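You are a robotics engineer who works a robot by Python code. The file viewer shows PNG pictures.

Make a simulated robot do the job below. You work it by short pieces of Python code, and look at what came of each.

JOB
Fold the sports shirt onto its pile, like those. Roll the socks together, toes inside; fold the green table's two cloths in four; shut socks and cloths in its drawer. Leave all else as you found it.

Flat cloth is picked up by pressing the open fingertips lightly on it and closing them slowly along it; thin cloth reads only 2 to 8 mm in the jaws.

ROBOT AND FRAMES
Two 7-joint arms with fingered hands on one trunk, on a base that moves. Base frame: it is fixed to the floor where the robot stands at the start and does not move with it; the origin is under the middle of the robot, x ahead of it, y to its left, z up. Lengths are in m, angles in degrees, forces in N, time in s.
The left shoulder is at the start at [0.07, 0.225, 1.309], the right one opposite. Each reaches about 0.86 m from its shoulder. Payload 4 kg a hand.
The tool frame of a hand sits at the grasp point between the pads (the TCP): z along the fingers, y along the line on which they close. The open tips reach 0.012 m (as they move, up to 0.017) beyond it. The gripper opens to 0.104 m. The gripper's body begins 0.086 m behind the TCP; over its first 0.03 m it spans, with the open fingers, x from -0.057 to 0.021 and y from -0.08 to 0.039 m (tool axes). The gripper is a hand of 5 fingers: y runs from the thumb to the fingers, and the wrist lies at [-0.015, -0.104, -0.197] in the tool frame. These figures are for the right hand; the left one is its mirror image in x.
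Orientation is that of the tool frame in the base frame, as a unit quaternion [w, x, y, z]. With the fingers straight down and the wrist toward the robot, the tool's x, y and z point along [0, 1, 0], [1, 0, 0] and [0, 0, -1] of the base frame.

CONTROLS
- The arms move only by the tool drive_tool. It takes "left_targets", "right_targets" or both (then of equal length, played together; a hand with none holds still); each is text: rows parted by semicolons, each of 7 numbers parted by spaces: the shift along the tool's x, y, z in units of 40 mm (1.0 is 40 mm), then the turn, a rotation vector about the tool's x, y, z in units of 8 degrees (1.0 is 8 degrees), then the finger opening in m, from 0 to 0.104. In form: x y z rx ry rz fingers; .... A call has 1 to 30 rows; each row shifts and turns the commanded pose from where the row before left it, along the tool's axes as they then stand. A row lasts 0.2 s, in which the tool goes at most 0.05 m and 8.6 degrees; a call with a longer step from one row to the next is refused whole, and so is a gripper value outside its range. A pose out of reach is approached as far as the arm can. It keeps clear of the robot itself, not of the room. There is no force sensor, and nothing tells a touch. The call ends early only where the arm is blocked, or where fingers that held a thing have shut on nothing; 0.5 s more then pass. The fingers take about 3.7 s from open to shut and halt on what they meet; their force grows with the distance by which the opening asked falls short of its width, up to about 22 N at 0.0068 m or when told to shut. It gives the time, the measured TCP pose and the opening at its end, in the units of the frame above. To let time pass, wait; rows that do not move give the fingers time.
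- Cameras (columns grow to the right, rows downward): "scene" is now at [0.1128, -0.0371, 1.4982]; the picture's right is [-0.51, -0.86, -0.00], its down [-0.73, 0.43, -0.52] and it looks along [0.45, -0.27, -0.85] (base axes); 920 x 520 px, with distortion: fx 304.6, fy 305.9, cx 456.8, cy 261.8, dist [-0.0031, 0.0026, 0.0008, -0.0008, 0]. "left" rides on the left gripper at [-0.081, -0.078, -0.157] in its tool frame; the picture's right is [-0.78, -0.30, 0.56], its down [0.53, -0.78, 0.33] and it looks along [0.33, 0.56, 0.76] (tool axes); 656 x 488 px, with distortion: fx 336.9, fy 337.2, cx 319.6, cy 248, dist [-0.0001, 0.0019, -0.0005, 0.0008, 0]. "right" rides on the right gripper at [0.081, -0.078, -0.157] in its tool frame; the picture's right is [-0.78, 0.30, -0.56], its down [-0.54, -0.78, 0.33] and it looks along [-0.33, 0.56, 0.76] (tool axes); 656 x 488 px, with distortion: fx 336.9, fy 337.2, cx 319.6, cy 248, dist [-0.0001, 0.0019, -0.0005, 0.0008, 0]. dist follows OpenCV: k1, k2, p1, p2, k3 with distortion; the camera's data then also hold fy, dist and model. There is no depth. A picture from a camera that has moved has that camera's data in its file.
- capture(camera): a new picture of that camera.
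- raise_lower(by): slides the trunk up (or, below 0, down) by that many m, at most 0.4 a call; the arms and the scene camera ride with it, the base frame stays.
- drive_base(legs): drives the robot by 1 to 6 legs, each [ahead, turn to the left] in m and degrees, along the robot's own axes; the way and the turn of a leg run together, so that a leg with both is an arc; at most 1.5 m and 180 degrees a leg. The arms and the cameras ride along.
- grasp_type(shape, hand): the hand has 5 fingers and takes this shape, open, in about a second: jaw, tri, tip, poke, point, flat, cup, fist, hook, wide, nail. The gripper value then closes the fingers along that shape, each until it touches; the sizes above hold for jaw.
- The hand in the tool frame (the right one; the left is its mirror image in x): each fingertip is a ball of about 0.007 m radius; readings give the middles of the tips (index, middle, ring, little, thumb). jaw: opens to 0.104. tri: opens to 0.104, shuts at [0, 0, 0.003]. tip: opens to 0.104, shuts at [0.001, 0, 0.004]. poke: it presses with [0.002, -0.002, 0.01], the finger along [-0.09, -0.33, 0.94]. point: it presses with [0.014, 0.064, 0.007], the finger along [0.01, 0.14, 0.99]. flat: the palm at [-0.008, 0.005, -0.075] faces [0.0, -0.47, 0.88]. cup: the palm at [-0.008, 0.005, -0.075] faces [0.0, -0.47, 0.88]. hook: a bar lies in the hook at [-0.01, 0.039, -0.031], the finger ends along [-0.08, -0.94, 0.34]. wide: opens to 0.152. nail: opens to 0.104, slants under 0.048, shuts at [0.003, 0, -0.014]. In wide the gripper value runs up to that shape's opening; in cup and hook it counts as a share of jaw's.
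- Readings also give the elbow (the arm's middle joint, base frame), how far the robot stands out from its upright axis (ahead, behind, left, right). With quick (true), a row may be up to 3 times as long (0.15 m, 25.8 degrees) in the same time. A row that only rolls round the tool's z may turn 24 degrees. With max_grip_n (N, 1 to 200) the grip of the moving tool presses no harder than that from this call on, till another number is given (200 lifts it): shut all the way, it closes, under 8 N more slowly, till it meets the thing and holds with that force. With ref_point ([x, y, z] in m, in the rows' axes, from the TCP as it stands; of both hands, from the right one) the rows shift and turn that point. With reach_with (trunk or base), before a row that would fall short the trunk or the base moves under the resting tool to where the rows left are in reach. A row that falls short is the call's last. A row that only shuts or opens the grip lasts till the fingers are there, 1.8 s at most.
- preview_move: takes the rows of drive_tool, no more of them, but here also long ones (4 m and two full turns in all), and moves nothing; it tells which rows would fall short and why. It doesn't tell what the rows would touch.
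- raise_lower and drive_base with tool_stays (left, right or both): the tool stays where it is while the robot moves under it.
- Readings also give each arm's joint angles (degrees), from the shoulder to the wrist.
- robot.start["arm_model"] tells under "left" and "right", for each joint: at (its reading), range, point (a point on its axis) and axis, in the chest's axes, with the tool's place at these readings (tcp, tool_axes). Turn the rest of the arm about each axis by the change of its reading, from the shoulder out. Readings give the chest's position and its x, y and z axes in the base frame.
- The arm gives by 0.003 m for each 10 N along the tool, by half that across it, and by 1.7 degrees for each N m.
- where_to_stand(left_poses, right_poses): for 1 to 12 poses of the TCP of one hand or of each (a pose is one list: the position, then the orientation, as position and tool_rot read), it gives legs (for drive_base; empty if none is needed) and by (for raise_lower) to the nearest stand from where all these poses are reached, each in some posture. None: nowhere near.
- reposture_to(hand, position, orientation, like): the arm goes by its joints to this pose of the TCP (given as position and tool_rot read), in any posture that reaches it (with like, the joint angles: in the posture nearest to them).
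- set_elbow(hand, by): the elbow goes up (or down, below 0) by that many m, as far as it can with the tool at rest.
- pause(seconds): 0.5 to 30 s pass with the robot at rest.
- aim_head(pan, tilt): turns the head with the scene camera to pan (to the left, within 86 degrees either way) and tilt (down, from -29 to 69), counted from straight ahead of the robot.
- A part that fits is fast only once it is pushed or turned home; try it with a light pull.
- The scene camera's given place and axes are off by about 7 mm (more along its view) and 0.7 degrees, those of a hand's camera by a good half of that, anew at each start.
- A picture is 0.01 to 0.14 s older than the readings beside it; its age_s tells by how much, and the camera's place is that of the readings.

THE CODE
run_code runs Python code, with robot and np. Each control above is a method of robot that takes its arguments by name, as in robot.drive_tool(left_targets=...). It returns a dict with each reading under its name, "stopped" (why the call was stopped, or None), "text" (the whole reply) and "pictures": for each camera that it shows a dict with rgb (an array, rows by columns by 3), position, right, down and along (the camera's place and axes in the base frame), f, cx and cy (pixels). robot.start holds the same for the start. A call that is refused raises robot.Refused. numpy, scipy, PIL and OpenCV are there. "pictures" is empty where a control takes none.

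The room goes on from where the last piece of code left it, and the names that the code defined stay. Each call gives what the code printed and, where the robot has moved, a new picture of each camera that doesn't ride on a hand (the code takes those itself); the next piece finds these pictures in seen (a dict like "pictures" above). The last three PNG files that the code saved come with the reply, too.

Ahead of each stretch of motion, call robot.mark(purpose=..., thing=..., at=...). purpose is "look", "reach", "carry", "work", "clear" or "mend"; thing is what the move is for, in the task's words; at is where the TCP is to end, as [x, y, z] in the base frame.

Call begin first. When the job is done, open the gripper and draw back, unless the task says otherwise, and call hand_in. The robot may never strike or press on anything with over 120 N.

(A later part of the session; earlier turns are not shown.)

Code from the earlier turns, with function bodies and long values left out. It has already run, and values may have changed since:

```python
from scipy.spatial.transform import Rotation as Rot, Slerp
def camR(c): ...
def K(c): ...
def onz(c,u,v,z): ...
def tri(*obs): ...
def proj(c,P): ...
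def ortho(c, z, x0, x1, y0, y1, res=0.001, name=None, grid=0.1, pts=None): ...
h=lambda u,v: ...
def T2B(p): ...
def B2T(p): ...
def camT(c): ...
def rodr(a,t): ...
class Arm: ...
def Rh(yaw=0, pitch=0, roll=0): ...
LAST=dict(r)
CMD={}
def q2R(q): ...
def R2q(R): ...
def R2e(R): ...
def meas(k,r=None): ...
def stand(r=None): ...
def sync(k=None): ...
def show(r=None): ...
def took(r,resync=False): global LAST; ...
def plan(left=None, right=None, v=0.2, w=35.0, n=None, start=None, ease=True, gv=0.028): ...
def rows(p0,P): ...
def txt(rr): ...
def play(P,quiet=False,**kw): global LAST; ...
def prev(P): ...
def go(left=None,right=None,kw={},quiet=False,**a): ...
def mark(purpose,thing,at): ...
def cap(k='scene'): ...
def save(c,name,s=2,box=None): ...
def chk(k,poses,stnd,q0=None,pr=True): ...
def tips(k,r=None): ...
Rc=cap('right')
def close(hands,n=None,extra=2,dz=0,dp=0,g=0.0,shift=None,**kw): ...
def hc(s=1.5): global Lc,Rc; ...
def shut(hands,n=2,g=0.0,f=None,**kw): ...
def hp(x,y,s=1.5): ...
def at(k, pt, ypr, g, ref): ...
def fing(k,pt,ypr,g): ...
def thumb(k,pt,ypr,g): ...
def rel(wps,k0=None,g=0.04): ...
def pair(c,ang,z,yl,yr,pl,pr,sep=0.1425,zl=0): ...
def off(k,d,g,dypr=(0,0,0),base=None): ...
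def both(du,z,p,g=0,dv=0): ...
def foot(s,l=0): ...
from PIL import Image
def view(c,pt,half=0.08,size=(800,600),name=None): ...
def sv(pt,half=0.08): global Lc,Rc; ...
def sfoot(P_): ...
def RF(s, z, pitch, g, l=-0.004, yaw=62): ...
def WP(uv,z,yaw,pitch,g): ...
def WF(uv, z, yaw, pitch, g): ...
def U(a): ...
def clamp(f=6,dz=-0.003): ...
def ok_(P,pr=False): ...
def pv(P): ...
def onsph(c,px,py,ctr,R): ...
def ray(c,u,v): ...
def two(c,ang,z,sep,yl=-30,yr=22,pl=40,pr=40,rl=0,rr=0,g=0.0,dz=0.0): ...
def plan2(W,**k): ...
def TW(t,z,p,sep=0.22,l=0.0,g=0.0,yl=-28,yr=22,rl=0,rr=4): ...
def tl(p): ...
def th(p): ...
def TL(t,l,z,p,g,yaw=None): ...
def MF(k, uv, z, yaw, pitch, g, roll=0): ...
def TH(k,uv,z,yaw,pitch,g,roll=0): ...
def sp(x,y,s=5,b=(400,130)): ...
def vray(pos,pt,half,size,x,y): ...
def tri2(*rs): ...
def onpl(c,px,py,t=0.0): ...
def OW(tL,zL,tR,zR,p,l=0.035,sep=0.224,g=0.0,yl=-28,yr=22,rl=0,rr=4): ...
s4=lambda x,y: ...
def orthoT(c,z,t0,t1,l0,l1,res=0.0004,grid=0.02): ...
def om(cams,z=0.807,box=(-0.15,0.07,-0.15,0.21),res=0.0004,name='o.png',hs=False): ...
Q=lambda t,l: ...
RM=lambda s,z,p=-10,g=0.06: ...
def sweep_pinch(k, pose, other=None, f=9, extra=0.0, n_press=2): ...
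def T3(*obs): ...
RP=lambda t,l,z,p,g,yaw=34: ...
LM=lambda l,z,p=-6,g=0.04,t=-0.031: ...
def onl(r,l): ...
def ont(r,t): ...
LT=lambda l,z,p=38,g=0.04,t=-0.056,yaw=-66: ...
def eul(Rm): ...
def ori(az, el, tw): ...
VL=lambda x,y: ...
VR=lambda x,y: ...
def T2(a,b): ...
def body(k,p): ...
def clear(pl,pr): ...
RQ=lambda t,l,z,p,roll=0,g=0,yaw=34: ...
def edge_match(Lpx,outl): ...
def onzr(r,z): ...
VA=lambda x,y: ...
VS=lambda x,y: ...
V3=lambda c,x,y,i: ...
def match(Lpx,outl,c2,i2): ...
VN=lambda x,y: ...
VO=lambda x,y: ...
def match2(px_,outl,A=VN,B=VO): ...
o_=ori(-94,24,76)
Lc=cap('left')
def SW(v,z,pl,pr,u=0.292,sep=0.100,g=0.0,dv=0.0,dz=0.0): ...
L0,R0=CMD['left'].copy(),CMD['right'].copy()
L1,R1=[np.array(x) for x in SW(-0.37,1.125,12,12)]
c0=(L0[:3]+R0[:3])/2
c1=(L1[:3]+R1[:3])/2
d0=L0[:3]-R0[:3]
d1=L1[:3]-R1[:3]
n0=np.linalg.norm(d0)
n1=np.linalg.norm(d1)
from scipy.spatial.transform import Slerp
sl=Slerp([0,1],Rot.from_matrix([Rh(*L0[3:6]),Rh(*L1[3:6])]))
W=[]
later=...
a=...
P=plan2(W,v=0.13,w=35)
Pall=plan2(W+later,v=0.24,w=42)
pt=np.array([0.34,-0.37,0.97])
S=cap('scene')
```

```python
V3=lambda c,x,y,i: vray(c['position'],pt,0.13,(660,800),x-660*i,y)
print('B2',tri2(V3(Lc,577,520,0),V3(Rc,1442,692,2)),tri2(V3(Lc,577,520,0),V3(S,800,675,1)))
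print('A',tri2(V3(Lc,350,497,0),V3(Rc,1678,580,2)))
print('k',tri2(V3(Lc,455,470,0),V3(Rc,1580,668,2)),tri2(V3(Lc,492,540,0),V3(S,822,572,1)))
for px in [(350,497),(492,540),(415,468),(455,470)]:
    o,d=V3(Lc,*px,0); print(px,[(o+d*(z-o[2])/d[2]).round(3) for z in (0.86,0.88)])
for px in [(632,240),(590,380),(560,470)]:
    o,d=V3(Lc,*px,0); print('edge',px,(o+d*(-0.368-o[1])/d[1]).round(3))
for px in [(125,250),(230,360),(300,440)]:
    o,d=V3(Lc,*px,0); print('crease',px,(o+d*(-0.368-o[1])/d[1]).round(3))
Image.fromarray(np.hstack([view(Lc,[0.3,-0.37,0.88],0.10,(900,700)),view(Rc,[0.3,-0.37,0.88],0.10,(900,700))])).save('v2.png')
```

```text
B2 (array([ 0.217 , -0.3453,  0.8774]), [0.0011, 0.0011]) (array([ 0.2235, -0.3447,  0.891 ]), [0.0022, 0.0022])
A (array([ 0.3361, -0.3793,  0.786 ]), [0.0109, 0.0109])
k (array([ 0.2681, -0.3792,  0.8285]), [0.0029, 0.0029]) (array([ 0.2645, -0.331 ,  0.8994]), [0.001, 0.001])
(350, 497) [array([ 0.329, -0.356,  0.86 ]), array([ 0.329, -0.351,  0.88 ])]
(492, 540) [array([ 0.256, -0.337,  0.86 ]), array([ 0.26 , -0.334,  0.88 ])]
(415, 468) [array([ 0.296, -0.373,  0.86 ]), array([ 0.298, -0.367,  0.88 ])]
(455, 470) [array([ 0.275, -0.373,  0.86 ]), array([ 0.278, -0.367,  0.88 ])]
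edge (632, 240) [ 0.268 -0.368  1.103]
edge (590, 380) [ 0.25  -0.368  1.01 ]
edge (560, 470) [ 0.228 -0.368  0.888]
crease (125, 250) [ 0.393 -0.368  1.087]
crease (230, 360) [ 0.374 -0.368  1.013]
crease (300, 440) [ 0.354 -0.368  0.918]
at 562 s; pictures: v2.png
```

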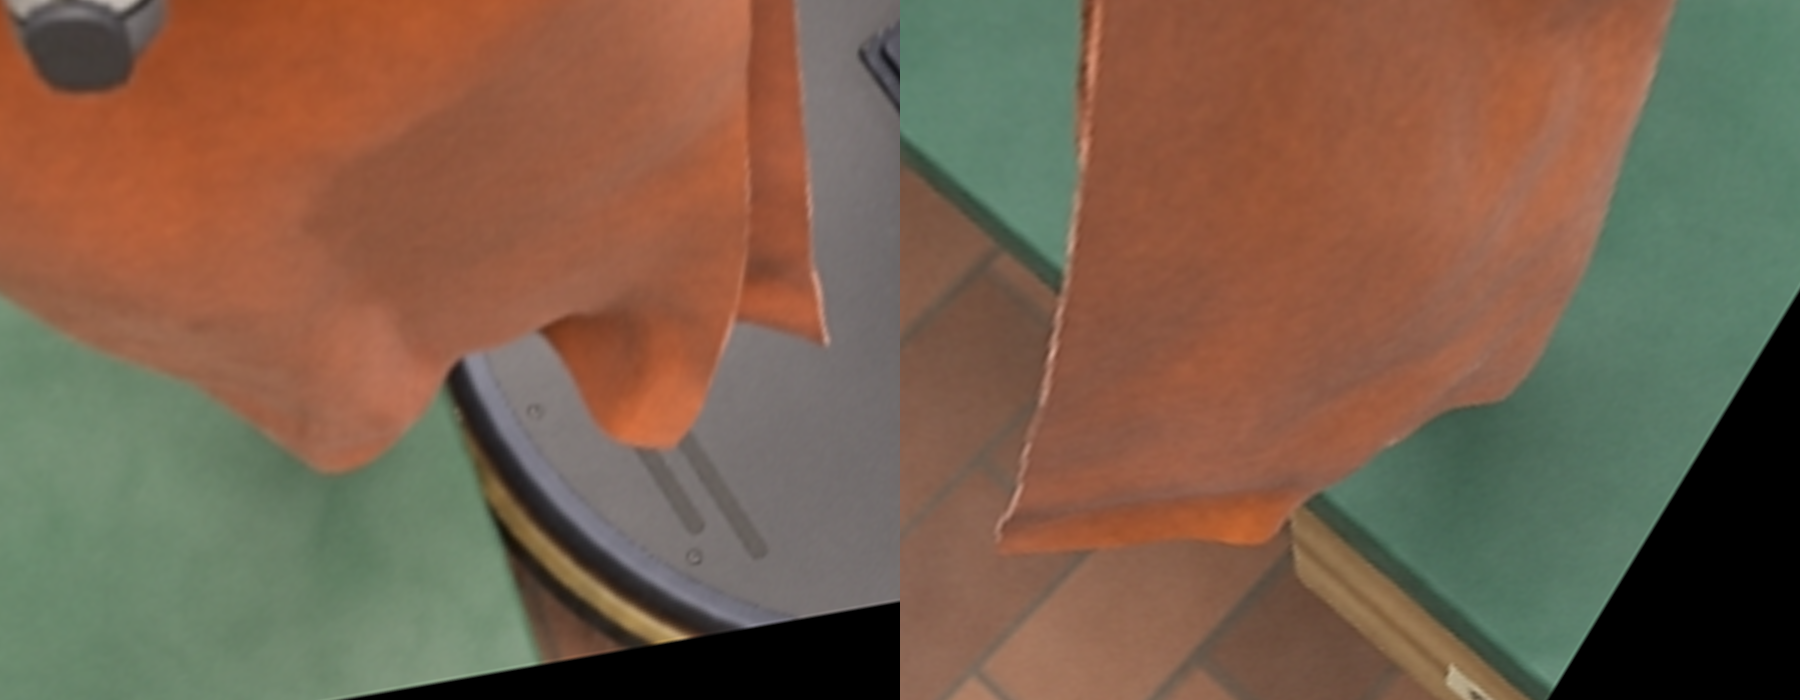

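```python
k=dict(sep=0.092,dz=0.02)
W=[SW(-0.28,1.11,10,12,**k),SW(-0.205,1.075,8,12,**k),SW(-0.205,1.042,6,14,**k),SW(-0.255,1.005,4,16,**k),SW(-0.32,0.955,2,18,**k),SW(-0.375,0.905,2,18,**k)]
later=[SW(-0.31,0.91,10,4,**k),SW(-0.235,0.845,16,-7,sep=0.092,dz=0.005,dv=0.018),SW(-0.225,0.824,18,-10,sep=0.092,dv=0.02)]
chk('left',[w[0] for w in W+later],stand()); chk('right',[w[1] for w in W+later],stand())
print(pv(plan2(W+later,v=0.2,w=40)))
P=plan2(W,v=0.12,w=30); print(len(P['left']))
if pv(P):
    mark('work','orange cloth',W[-1][1]); play(P); print(LAST['left_fingertips'],LAST['right_fingertips'])
    hc(); S=cap('scene'); save(S,'s.png',6,box=(300,250,500,400))
    Image.fromarray(np.hstack([ortho(Lc,0.805,0.22,0.46,-0.40,-0.14,res=0.0004,grid=0.02),ortho(S,0.805,0.22,0.46,-0.40,-0.14,res=0.0004,grid=0.02),ortho(Rc,0.805,0.22,0.46,-0.40,-0.14,res=0.0004,grid=0.02)])).save('o.png')
```

```text
left [  0.384  -0.28    1.13  -82.     10.    -14.   ] err 0.000 0.0 d 0.462 [ 63.  48. -54.  95. 119. -87. -47.] elb [ 0.15 -0.02  1.22]
left [  0.384  -0.205   1.095 -82.      8.    -14.   ] err 0.000 0.0 d 0.493 [ 64.  54. -59.  87. 121. -91. -60.] elb [ 0.13 -0.01  1.23]
left [  0.384  -0.205   1.062 -82.      6.    -14.   ] err 0.000 0.0 d 0.494 [ 62.  53. -61.  86. 118. -88. -62.] elb [ 0.12 -0.01  1.22]
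left [  0.384  -0.255   1.025 -82.      4.    -14.   ] err 0.000 0.0 d 0.478 [ 59.  49. -63.  91. 112. -82. -57.] elb [ 0.14 -0.02  1.2 ]
left [  0.384  -0.32    0.975 -82.      2.    -14.   ] err 0.000 0.0 d 0.470 [ 55.  42. -66.  93. 103. -75. -51.] elb [ 0.16 -0.05  1.17]
left [  0.384  -0.375   0.925 -82.      2.    -14.   ] err 0.000 0.0 d 0.480 [ 50.  34. -67.  90.  96. -70. -48.] elb [ 0.17 -0.09  1.13]
left [  0.384  -0.31    0.93  -82.     10.    -14.   ] err 0.000 0.0 d 0.499 [ 44.  40. -58.  85. 105. -76. -64.] elb [ 0.14 -0.06  1.13]
left [  0.384  -0.217   0.85  -82.     16.    -14.   ] err 0.000 0.0 d 0.581 [ 39.  36. -50.  57. 109. -86. -92.] elb [ 0.13 -0.08  1.1 ]
left [  0.384  -0.205   0.824 -82.     18.    -14.   ] err 0.000 0.0 d 0.605 [  39.   32.  -47.   46.  107.  -89. -100.] elb [ 0.15 -0.1   1.09]
right [ 0.292 -0.28   1.11  86.    12.    -6.   ] err 0.000 0.0 d 0.366 [ 102.    6. -105.  118.   46.  -43.   63.] elb [ 0.42 -0.68  1.37]
right [ 0.292 -0.205  1.075 86.    12.    -6.   ] err 0.000 0.0 d 0.436 [ 80.  -3. -93. 102.  44. -53.  43.] elb [ 0.4  -0.63  1.25]
right [ 0.292 -0.205  1.042 86.    14.    -6.   ] err 0.000 0.0 d 0.438 [ 67.  -2. -88. 101.  35. -56.  36.] elb [ 0.39 -0.64  1.18]
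right [ 0.292 -0.255  1.005 86.    16.    -6.   ] err 0.000 0.0 d 0.402 [ 55.   8. -86. 110.  27. -55.  30.] elb [ 0.37 -0.7   1.12]
right [ 0.292 -0.32   0.955 86.    18.    -6.   ] err 0.000 0.0 d 0.373 [ 42.  20. -83. 116.  20. -49.  23.] elb [ 0.33 -0.78  1.07]
right [ 0.292 -0.375  0.905 86.    18.    -6.   ] err 0.000 0.0 d 0.368 [ 31.  29. -79. 117.  18. -40.  15.] elb [ 0.29 -0.85  1.06]
right [ 0.292 -0.31   0.91  86.     4.    -6.   ] err 0.000 0.0 d 0.418 [ 39.  11. -80. 106.  26. -62.  13.] elb [ 0.31 -0.73  1.06]
right [ 0.292 -0.235  0.845 86.    -7.    -6.   ] err 0.000 0.0 d 0.530 [ 41.  -9. -83.  76.  30. -61.   9.] elb [ 0.29 -0.62  1.07]
right [  0.292  -0.225   0.824  86.    -10.     -6.   ] err 0.000 0.0 d 0.555 [ 41. -13. -84.  67.  31. -60.   7.] elb [ 0.28 -0.6   1.07]
True
20
t 566.1 stopped None stand [-0.0206 -0.5383  1.3095 13.1641] out [0.56, 0.27, 0.46, 0.41]
  left [  0.3834  -0.3759   0.9236 -82.1115   1.9087 -14.008    0.    ] err [-0.0006 -0.0009 -0.0014] q [44.1, 32.0, -58.9, 90.1, 90.5, -75.9, -48.3] elb [ 0.162 -0.099  1.109]
  right [ 0.2936 -0.374   0.9071 85.9025 18.0002 -6.4929  0.    ] err [0.0016 0.001  0.0021] q [68.1, 23.5, -119.0, 117.3, -7.7, -37.5, 71.9] elb [ 0.402 -0.789  1.185]
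[[-0.0072, 0.0039, 0.0044], [0.0109, 0.003, 0.0028], [0.0283, -0.0013, 0.0011], [0.0431, 0.0009, -0.0118], [-0.001, -0.0077, 0.0033]] [[0.0075, 0.0031, 0.0039], [-0.0119, -0.0001, 0.0043], [-0.0268, -0.0003, 0.0003], [-0.0432, 0.0434, -0.012], [0.0, -0.0099, 0.0032]]
at 566 s; pictures: scene, h.png, s.png, o.png
```

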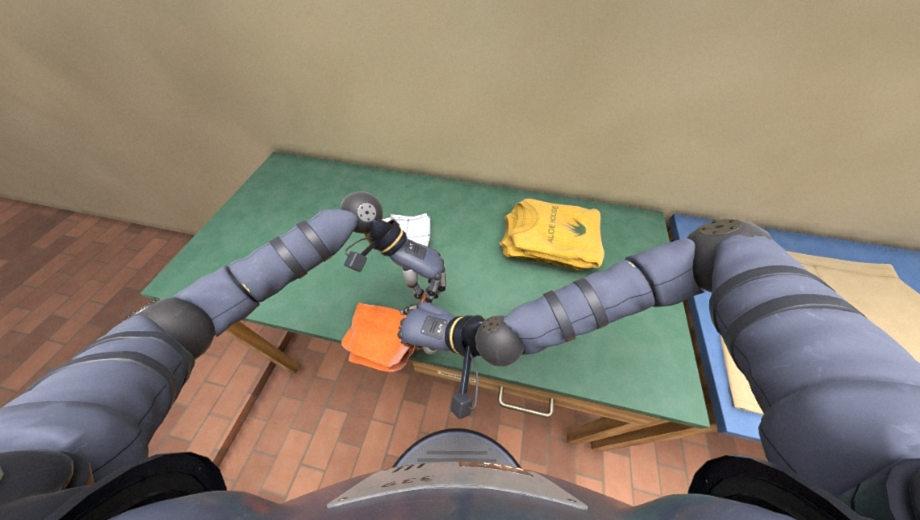

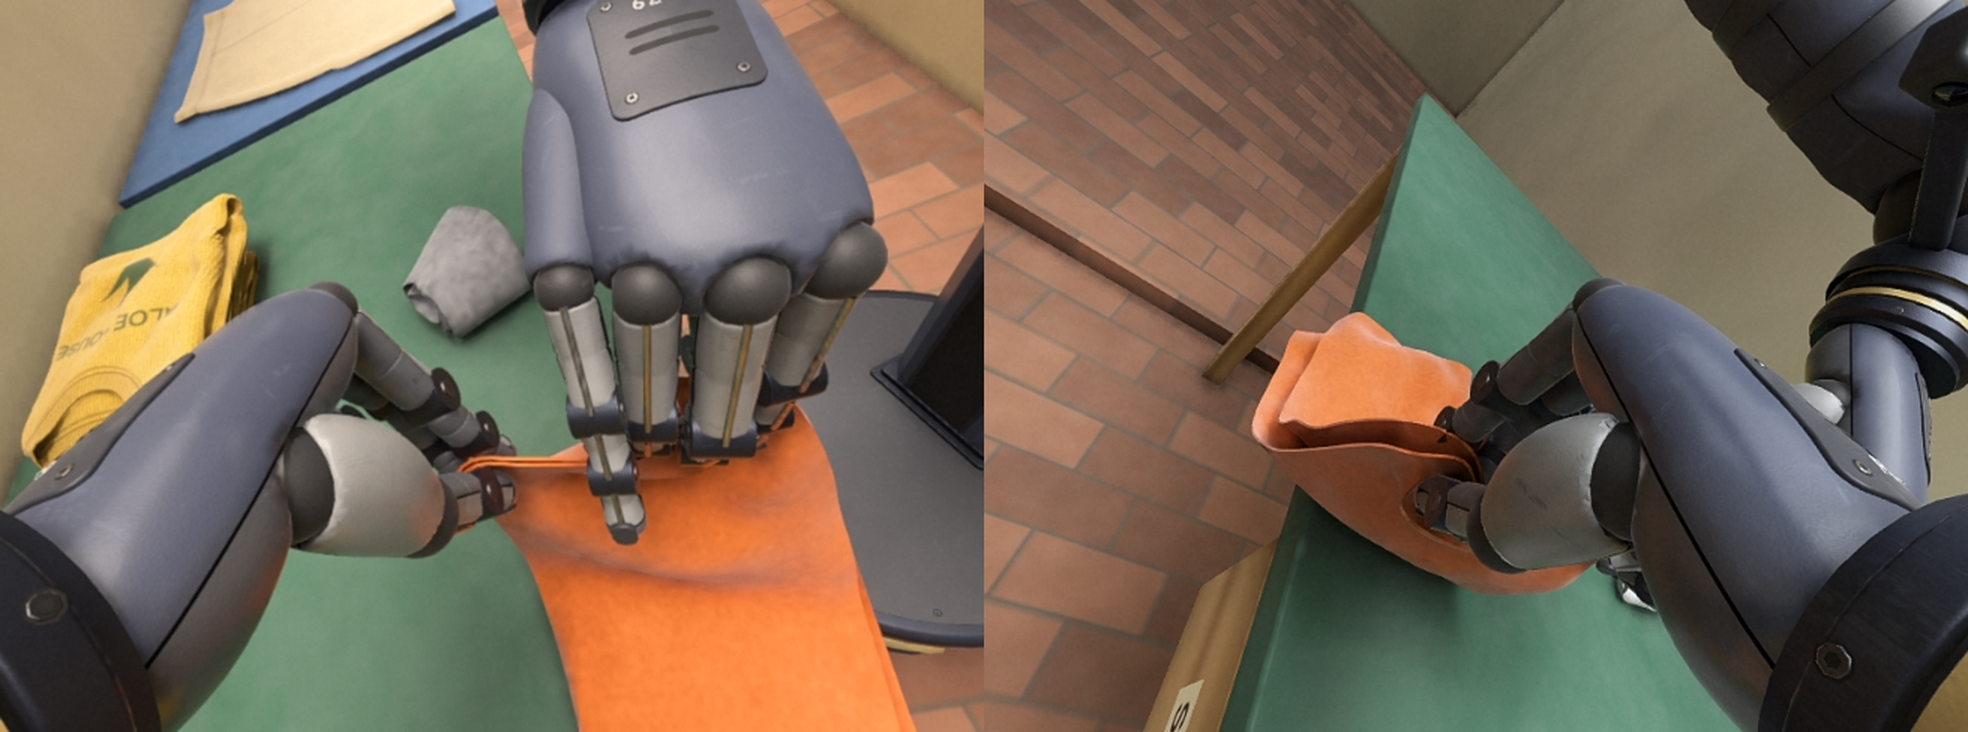

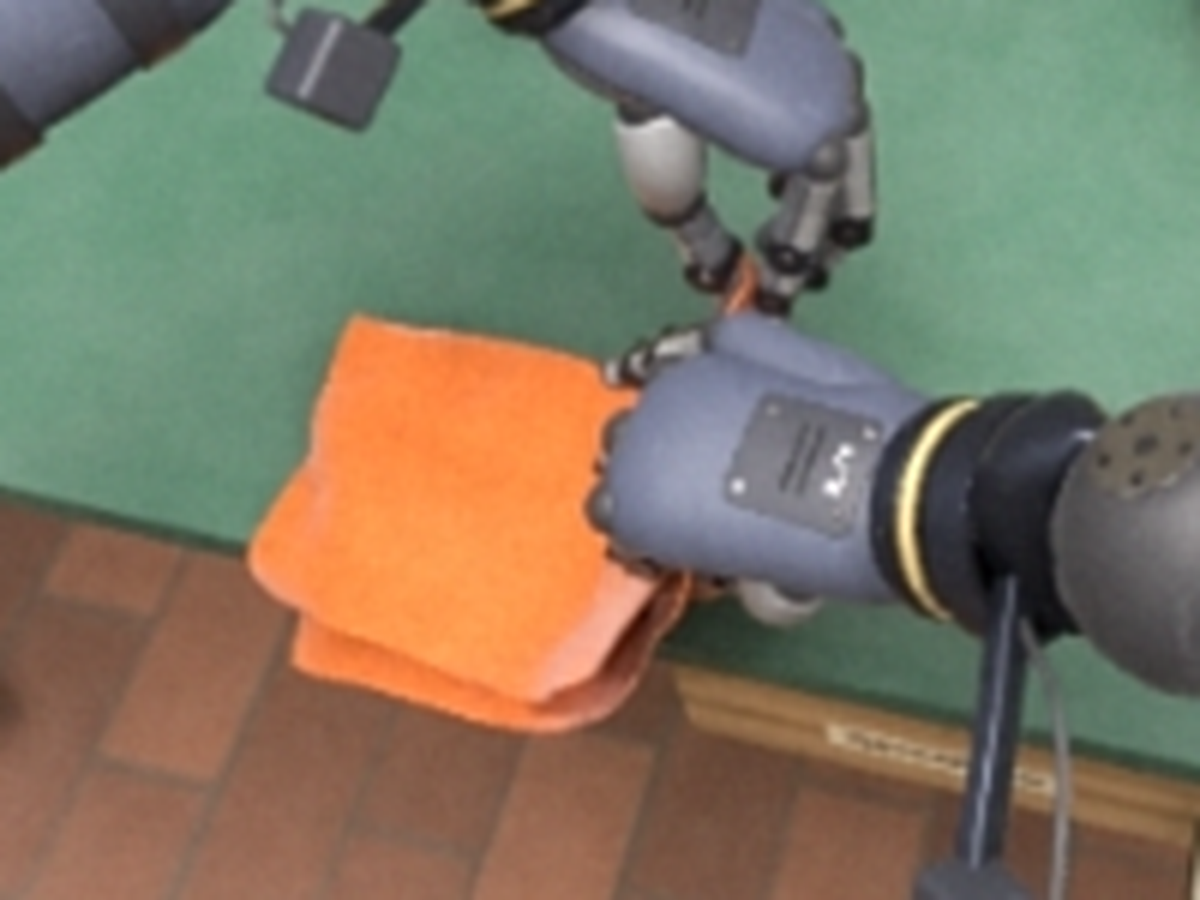

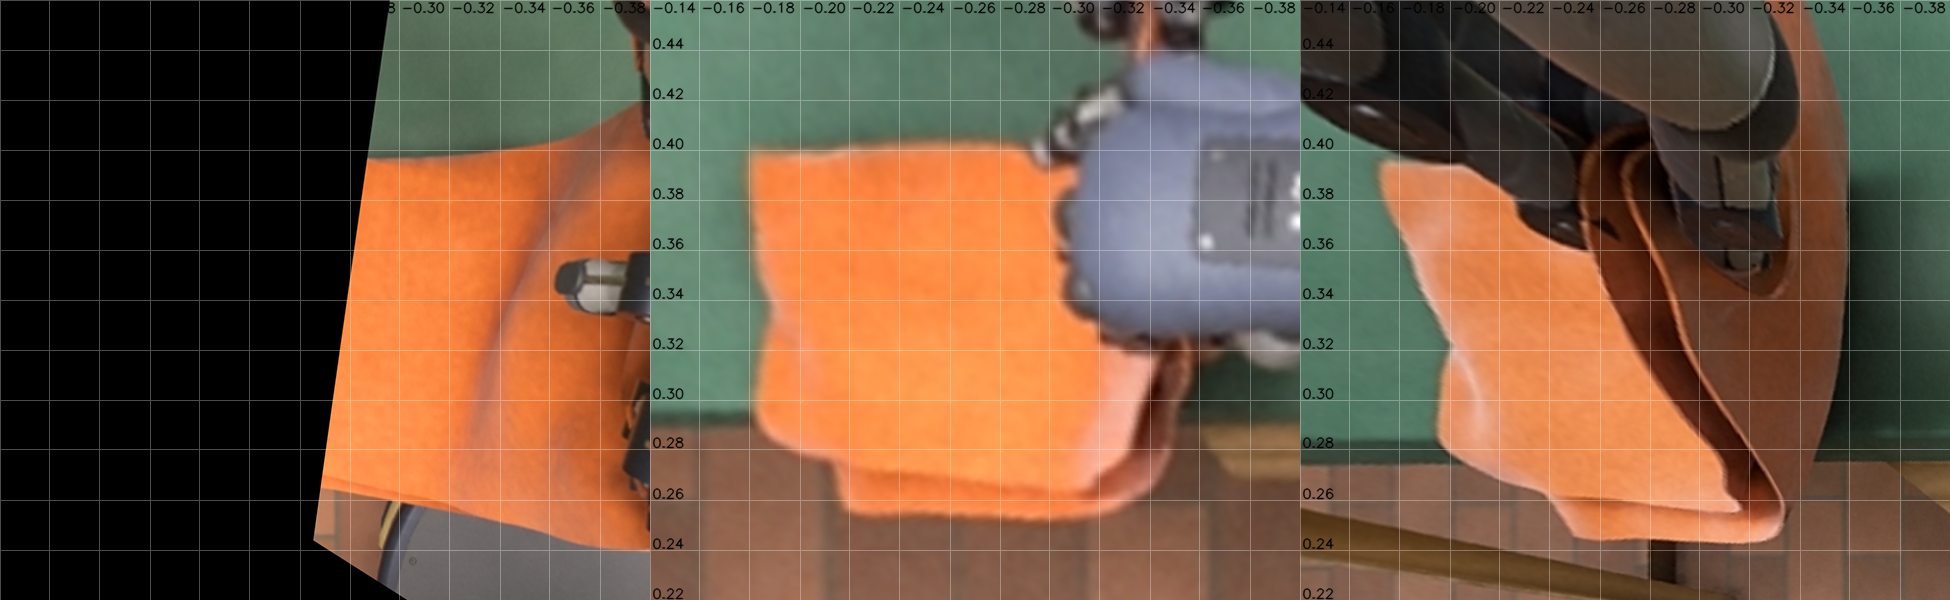

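```python
k=dict(sep=0.088,u=0.292)
W=[SW(-0.32,0.908,9,6,dv=0.005,dz=0.02,**k),SW(-0.27,0.885,14,-3,dv=0.015,dz=0.012,**k),SW(-0.238,0.85,17,-8,dv=0.019,dz=0.004,**k),SW(-0.230,0.826,18,-10,dv=0.02,dz=0.003,**k)]
P=plan2(W,v=0.10,w=25); print(len(P['left']))
if pv(P):
    mark('work','orange cloth',W[-1][1]); play(P); print(LAST['left_fingertips'],LAST['right_fingertips'])
    hc(); S=cap('scene'); save(S,'s.png',6,box=(300,250,500,400))
    def o3(z,box,res=0.0004,name='o.png',cams=None): Image.fromarray(np.hstack([ortho(c,z,*box,res=res,grid=0.02) for c in (cams or (Lc,S,Rc))])).save(name)
    o3(0.81,(0.22,0.46,-0.40,-0.14))
```

```text
13
t 569.4 stopped None stand [-0.0207 -0.5377  1.3098 13.1641] out [0.59, 0.27, 0.48, 0.31]
  left [  0.3794  -0.2106   0.8284 -82.0161  18.0852 -13.7658   0.    ] err [-0.0006 -0.0006 -0.0006] q [38.3, 34.1, -48.7, 49.9, 109.1, -87.5, -97.9] elb [ 0.137 -0.093  1.097]
  right [  0.2925  -0.229    0.8262  86.3335 -10.098   -6.0008   0.    ] err [0.0005 0.001  0.0002] q [55.4, -13.0, -102.1, 68.5, 43.9, -51.7, 20.5] elb [ 0.329 -0.591  1.126]
[[-0.0072, 0.0039, 0.0044], [0.0109, 0.003, 0.0028], [0.0283, -0.0013, 0.0011], [0.0431, 0.0009, -0.0118], [-0.001, -0.0077, 0.0033]] [[0.0075, 0.0031, 0.0039], [-0.0119, -0.0001, 0.0043], [-0.0268, -0.0006, 0.001], [-0.0431, 0.0425, -0.0132], [0.0, -0.0099, 0.0032]]
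at 570 s; pictures: scene, h.png, s.png, o.png
```

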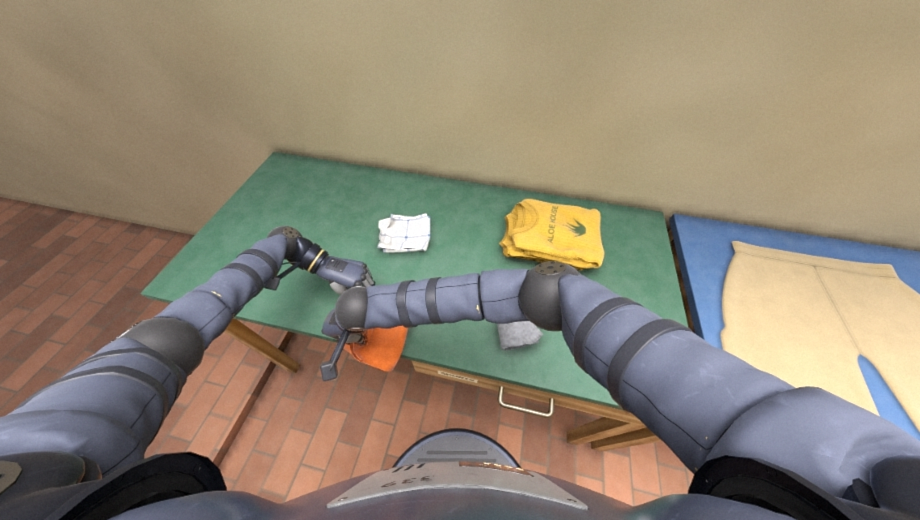

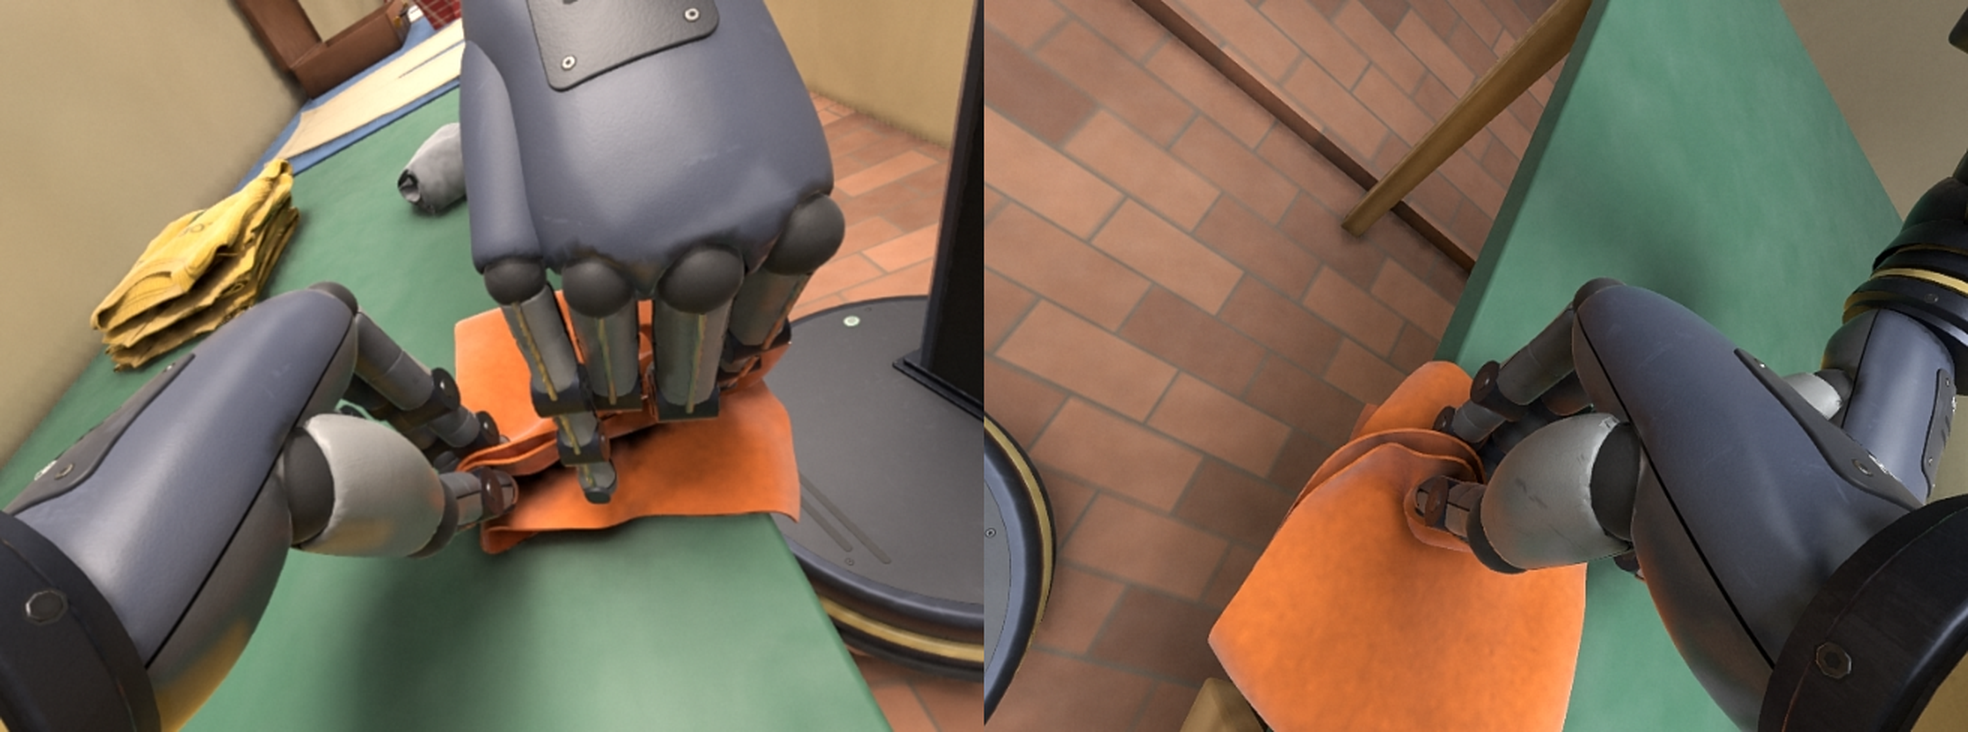

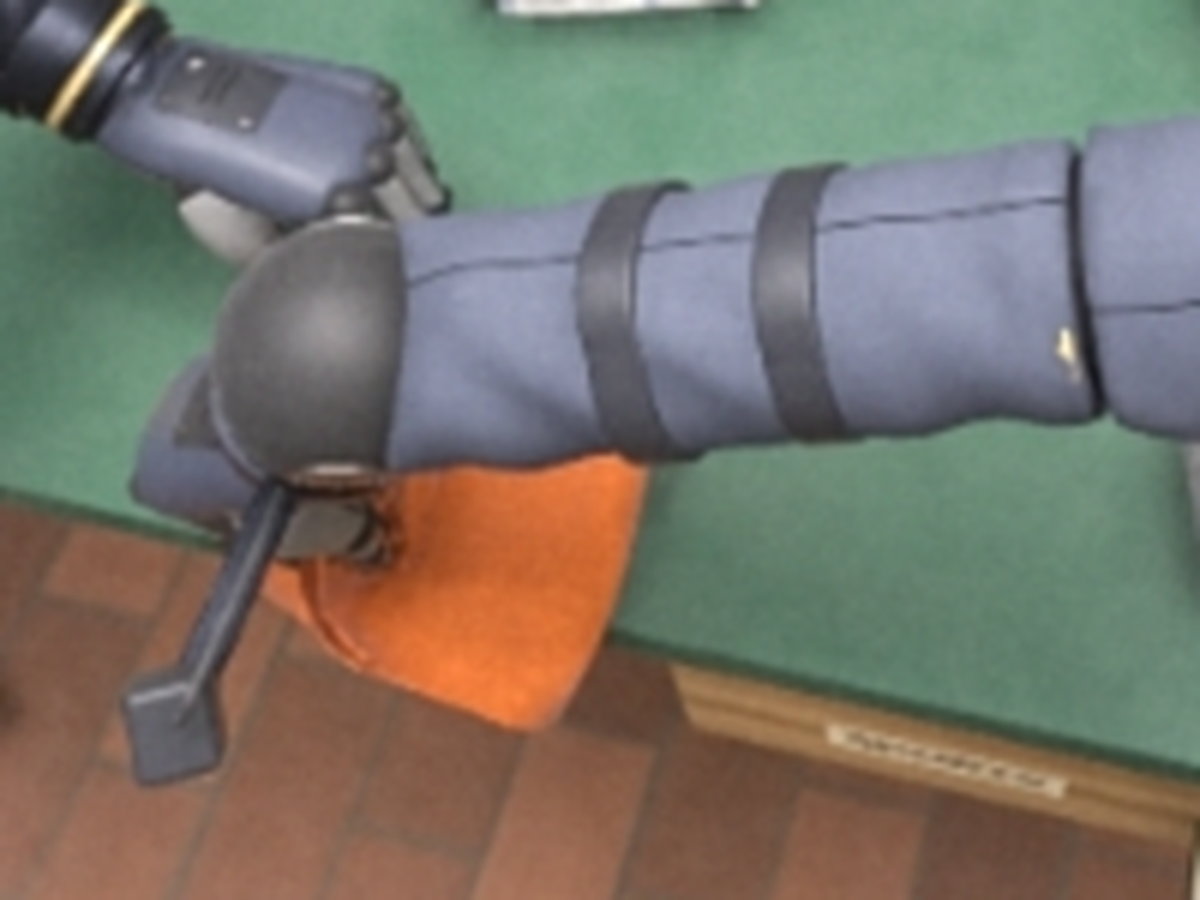

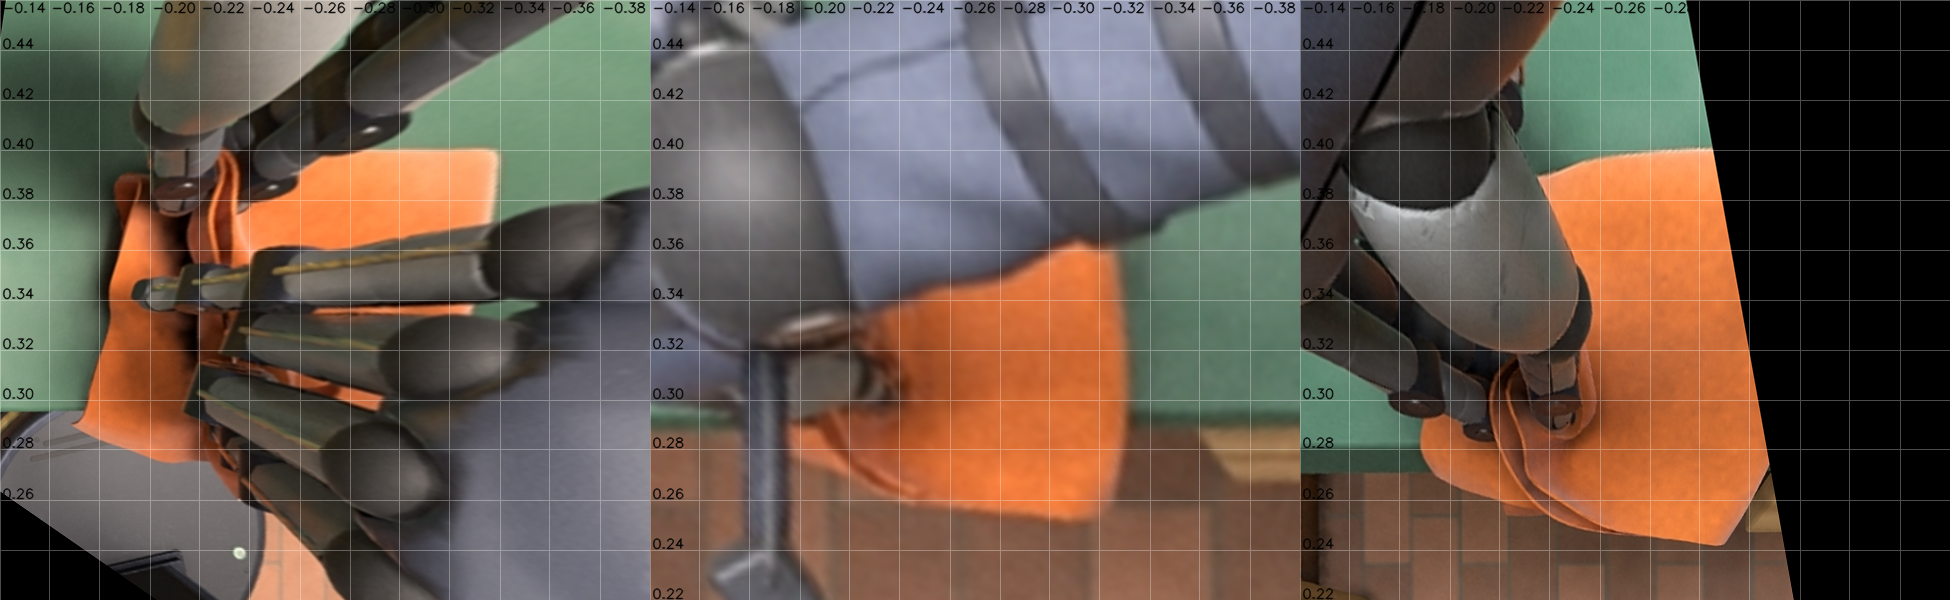

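```python
import inspect
print(CMD, stand())
for k in ('left','right'): print(k, meas(k))
hc()
S=cap('scene')
save(S,'s.png',1.5)
```

```text
{'left': array([  0.38 ,  -0.21 ,   0.829, -82.   ,  18.   , -14.   ,   0.   ]), 'right': array([  0.292,  -0.23 ,   0.826,  86.   , -10.   ,  -6.   ,   0.   ])} [-0.0207 -0.5377  1.3098 13.1641]
left [  0.3794  -0.2106   0.8284 -82.0161  18.0852 -13.7658   0.    ]
right [  0.2925  -0.229    0.8262  86.3335 -10.098   -6.0008   0.    ]
at 570 s; pictures: h.png, s.png
```

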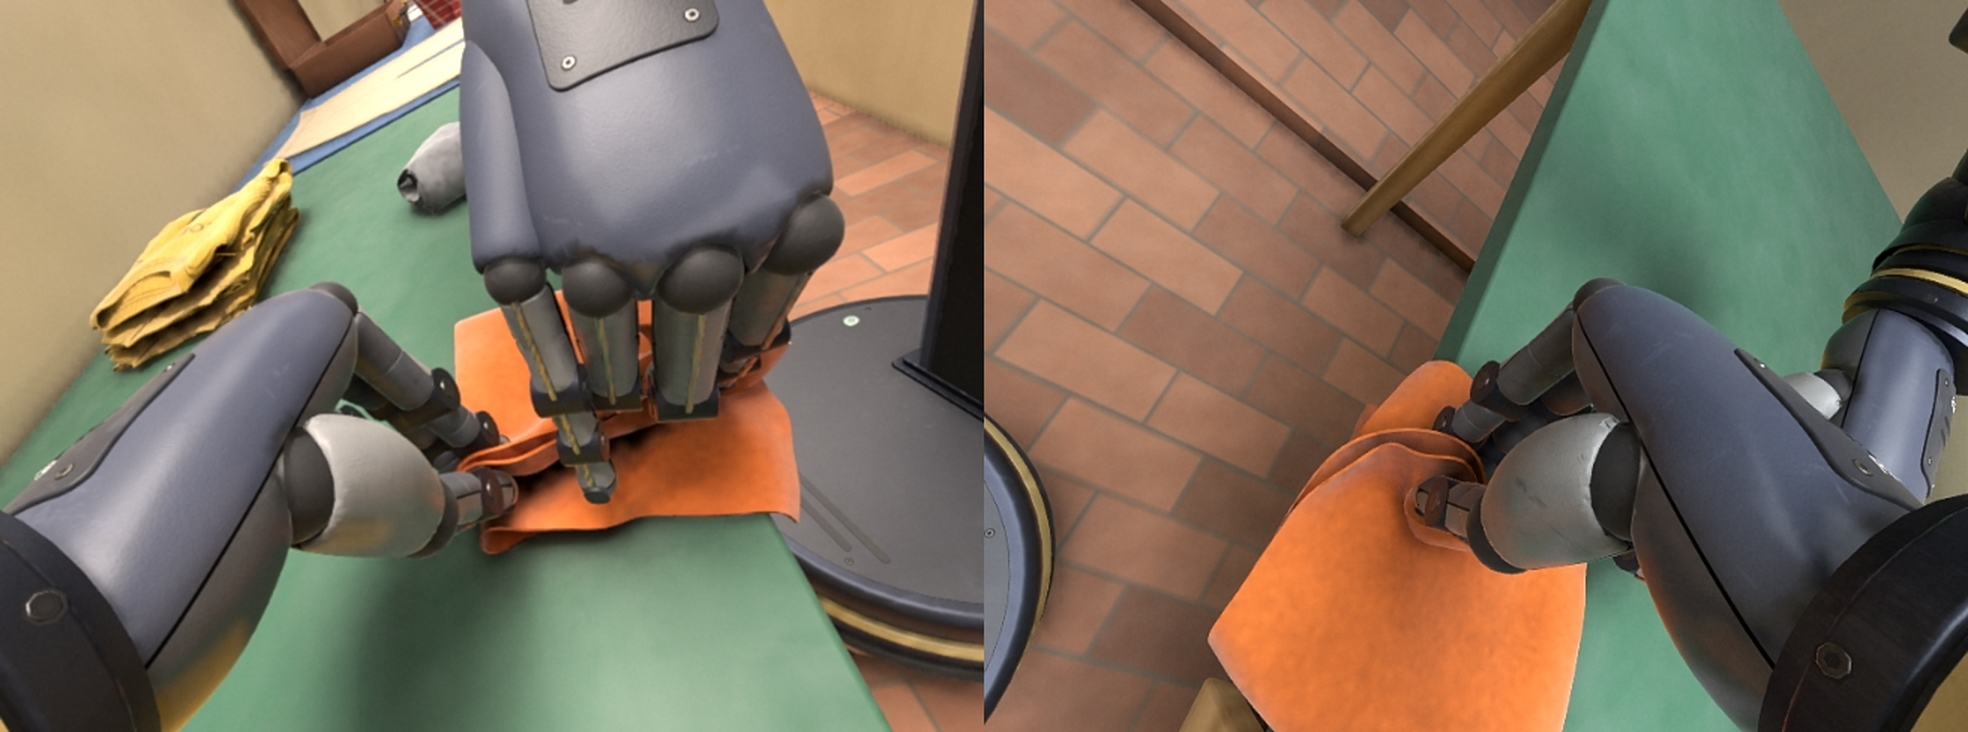

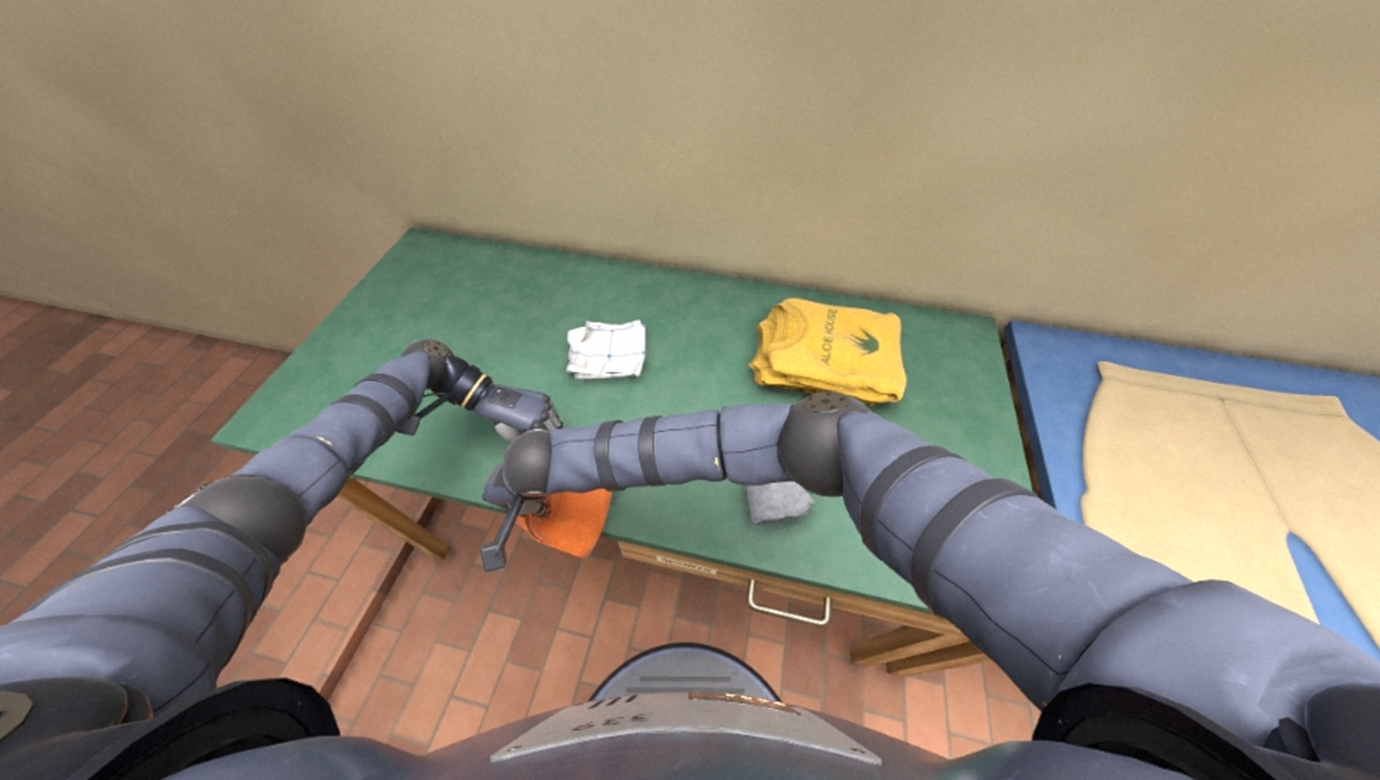

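```python
W=[SW(-0.226,0.828,18,-10,sep=0.088,dv=0.02,dz=0.003,g=0.026),
   SW(-0.200,0.838,18,-6,sep=0.090,dv=0.02,dz=0.003,g=0.036),
   SW(-0.175,0.875,14,0,sep=0.100,dv=0.03,dz=0.003,g=0.04),
   SW(-0.175,0.915,10,0,sep=0.115,dv=0.04,dz=0.003,g=0.04)]
print([round(float(np.min(clear(*w))),3) if np.ndim(clear(*w)) else clear(*w) for w in W])
P=plan2(W,v=0.07)
print(len(P['left']),pv(P))
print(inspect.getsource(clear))
```

```text
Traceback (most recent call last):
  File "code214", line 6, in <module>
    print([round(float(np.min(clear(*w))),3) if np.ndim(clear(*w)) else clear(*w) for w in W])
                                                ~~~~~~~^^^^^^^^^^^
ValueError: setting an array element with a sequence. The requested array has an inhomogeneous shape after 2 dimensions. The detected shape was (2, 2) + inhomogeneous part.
at 570 s; pictures: none, as the robot has not moved
```

```python
for w in [(CMD['left'],CMD['right'])]+W: print(clear(*w))
P=plan2(W,v=0.07)
print(len(P['left']),pv(P))
```

```text
([(np.float64(0.027), 'idx', 'lit'), (np.float64(0.034), 'thenar', 'litpip')], (np.float64(0.816), 'th'))
([(np.float64(0.031), 'thenar', 'litpip'), (np.float64(0.031), 'idx', 'lit')], (np.float64(0.814), 'th'))
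([(np.float64(0.033), 'thenar', 'litpip'), (np.float64(0.037), 'mcp', 'mcp4')], (np.float64(0.822), 'th'))
([(np.float64(0.044), 'idx', 'lit'), (np.float64(0.049), 'mcp', 'mcp4')], (np.float64(0.86), 'th'))
([(np.float64(0.056), 'idx', 'lit'), (np.float64(0.065), 'pip', 'litpip')], (np.float64(0.902), 'th'))
16 True
at 570 s; pictures: scene
```

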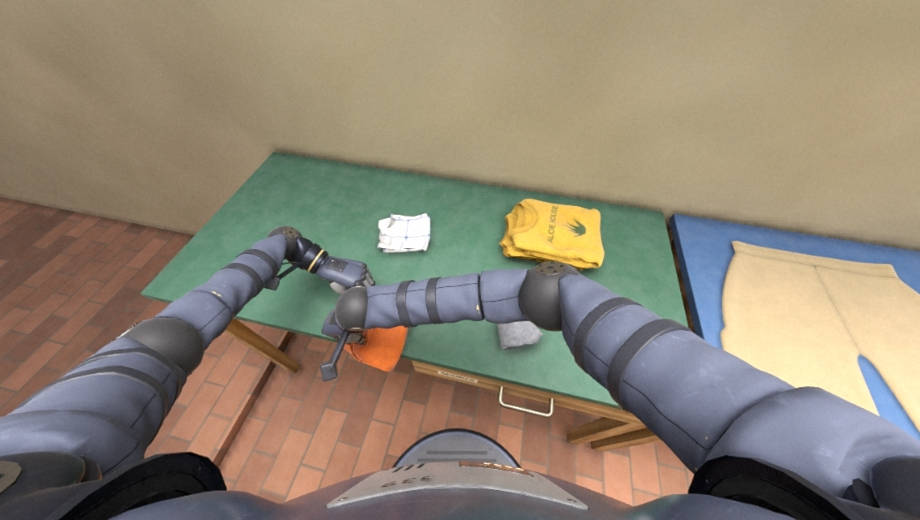

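```python
mark('clear','orange cloth',(0.292,-0.175,0.915))
play(plan2(W[:2],v=0.06))
hc()
```

```text
t 573.0 stopped None stand [-0.0207 -0.5377  1.3092 13.1641] out [0.6, 0.27, 0.48, 0.31]
  left [  0.382   -0.1811   0.8409 -81.9742  18.0748 -13.8989   0.036 ] err [-0.     -0.0011 -0.0001] q [40.7, 35.0, -47.9, 45.8, 109.2, -91.4, -100.0] elb [ 0.143 -0.087  1.107]
  right [ 0.2923 -0.1997  0.838  85.8282 -6.1231 -5.8487  0.0358] err [ 0.0003  0.0003 -0.    ] q [49.0, -14.8, -92.7, 65.6, 37.0, -52.9, 14.7] elb [ 0.305 -0.587  1.103]
at 573 s; pictures: scene, h.png
```

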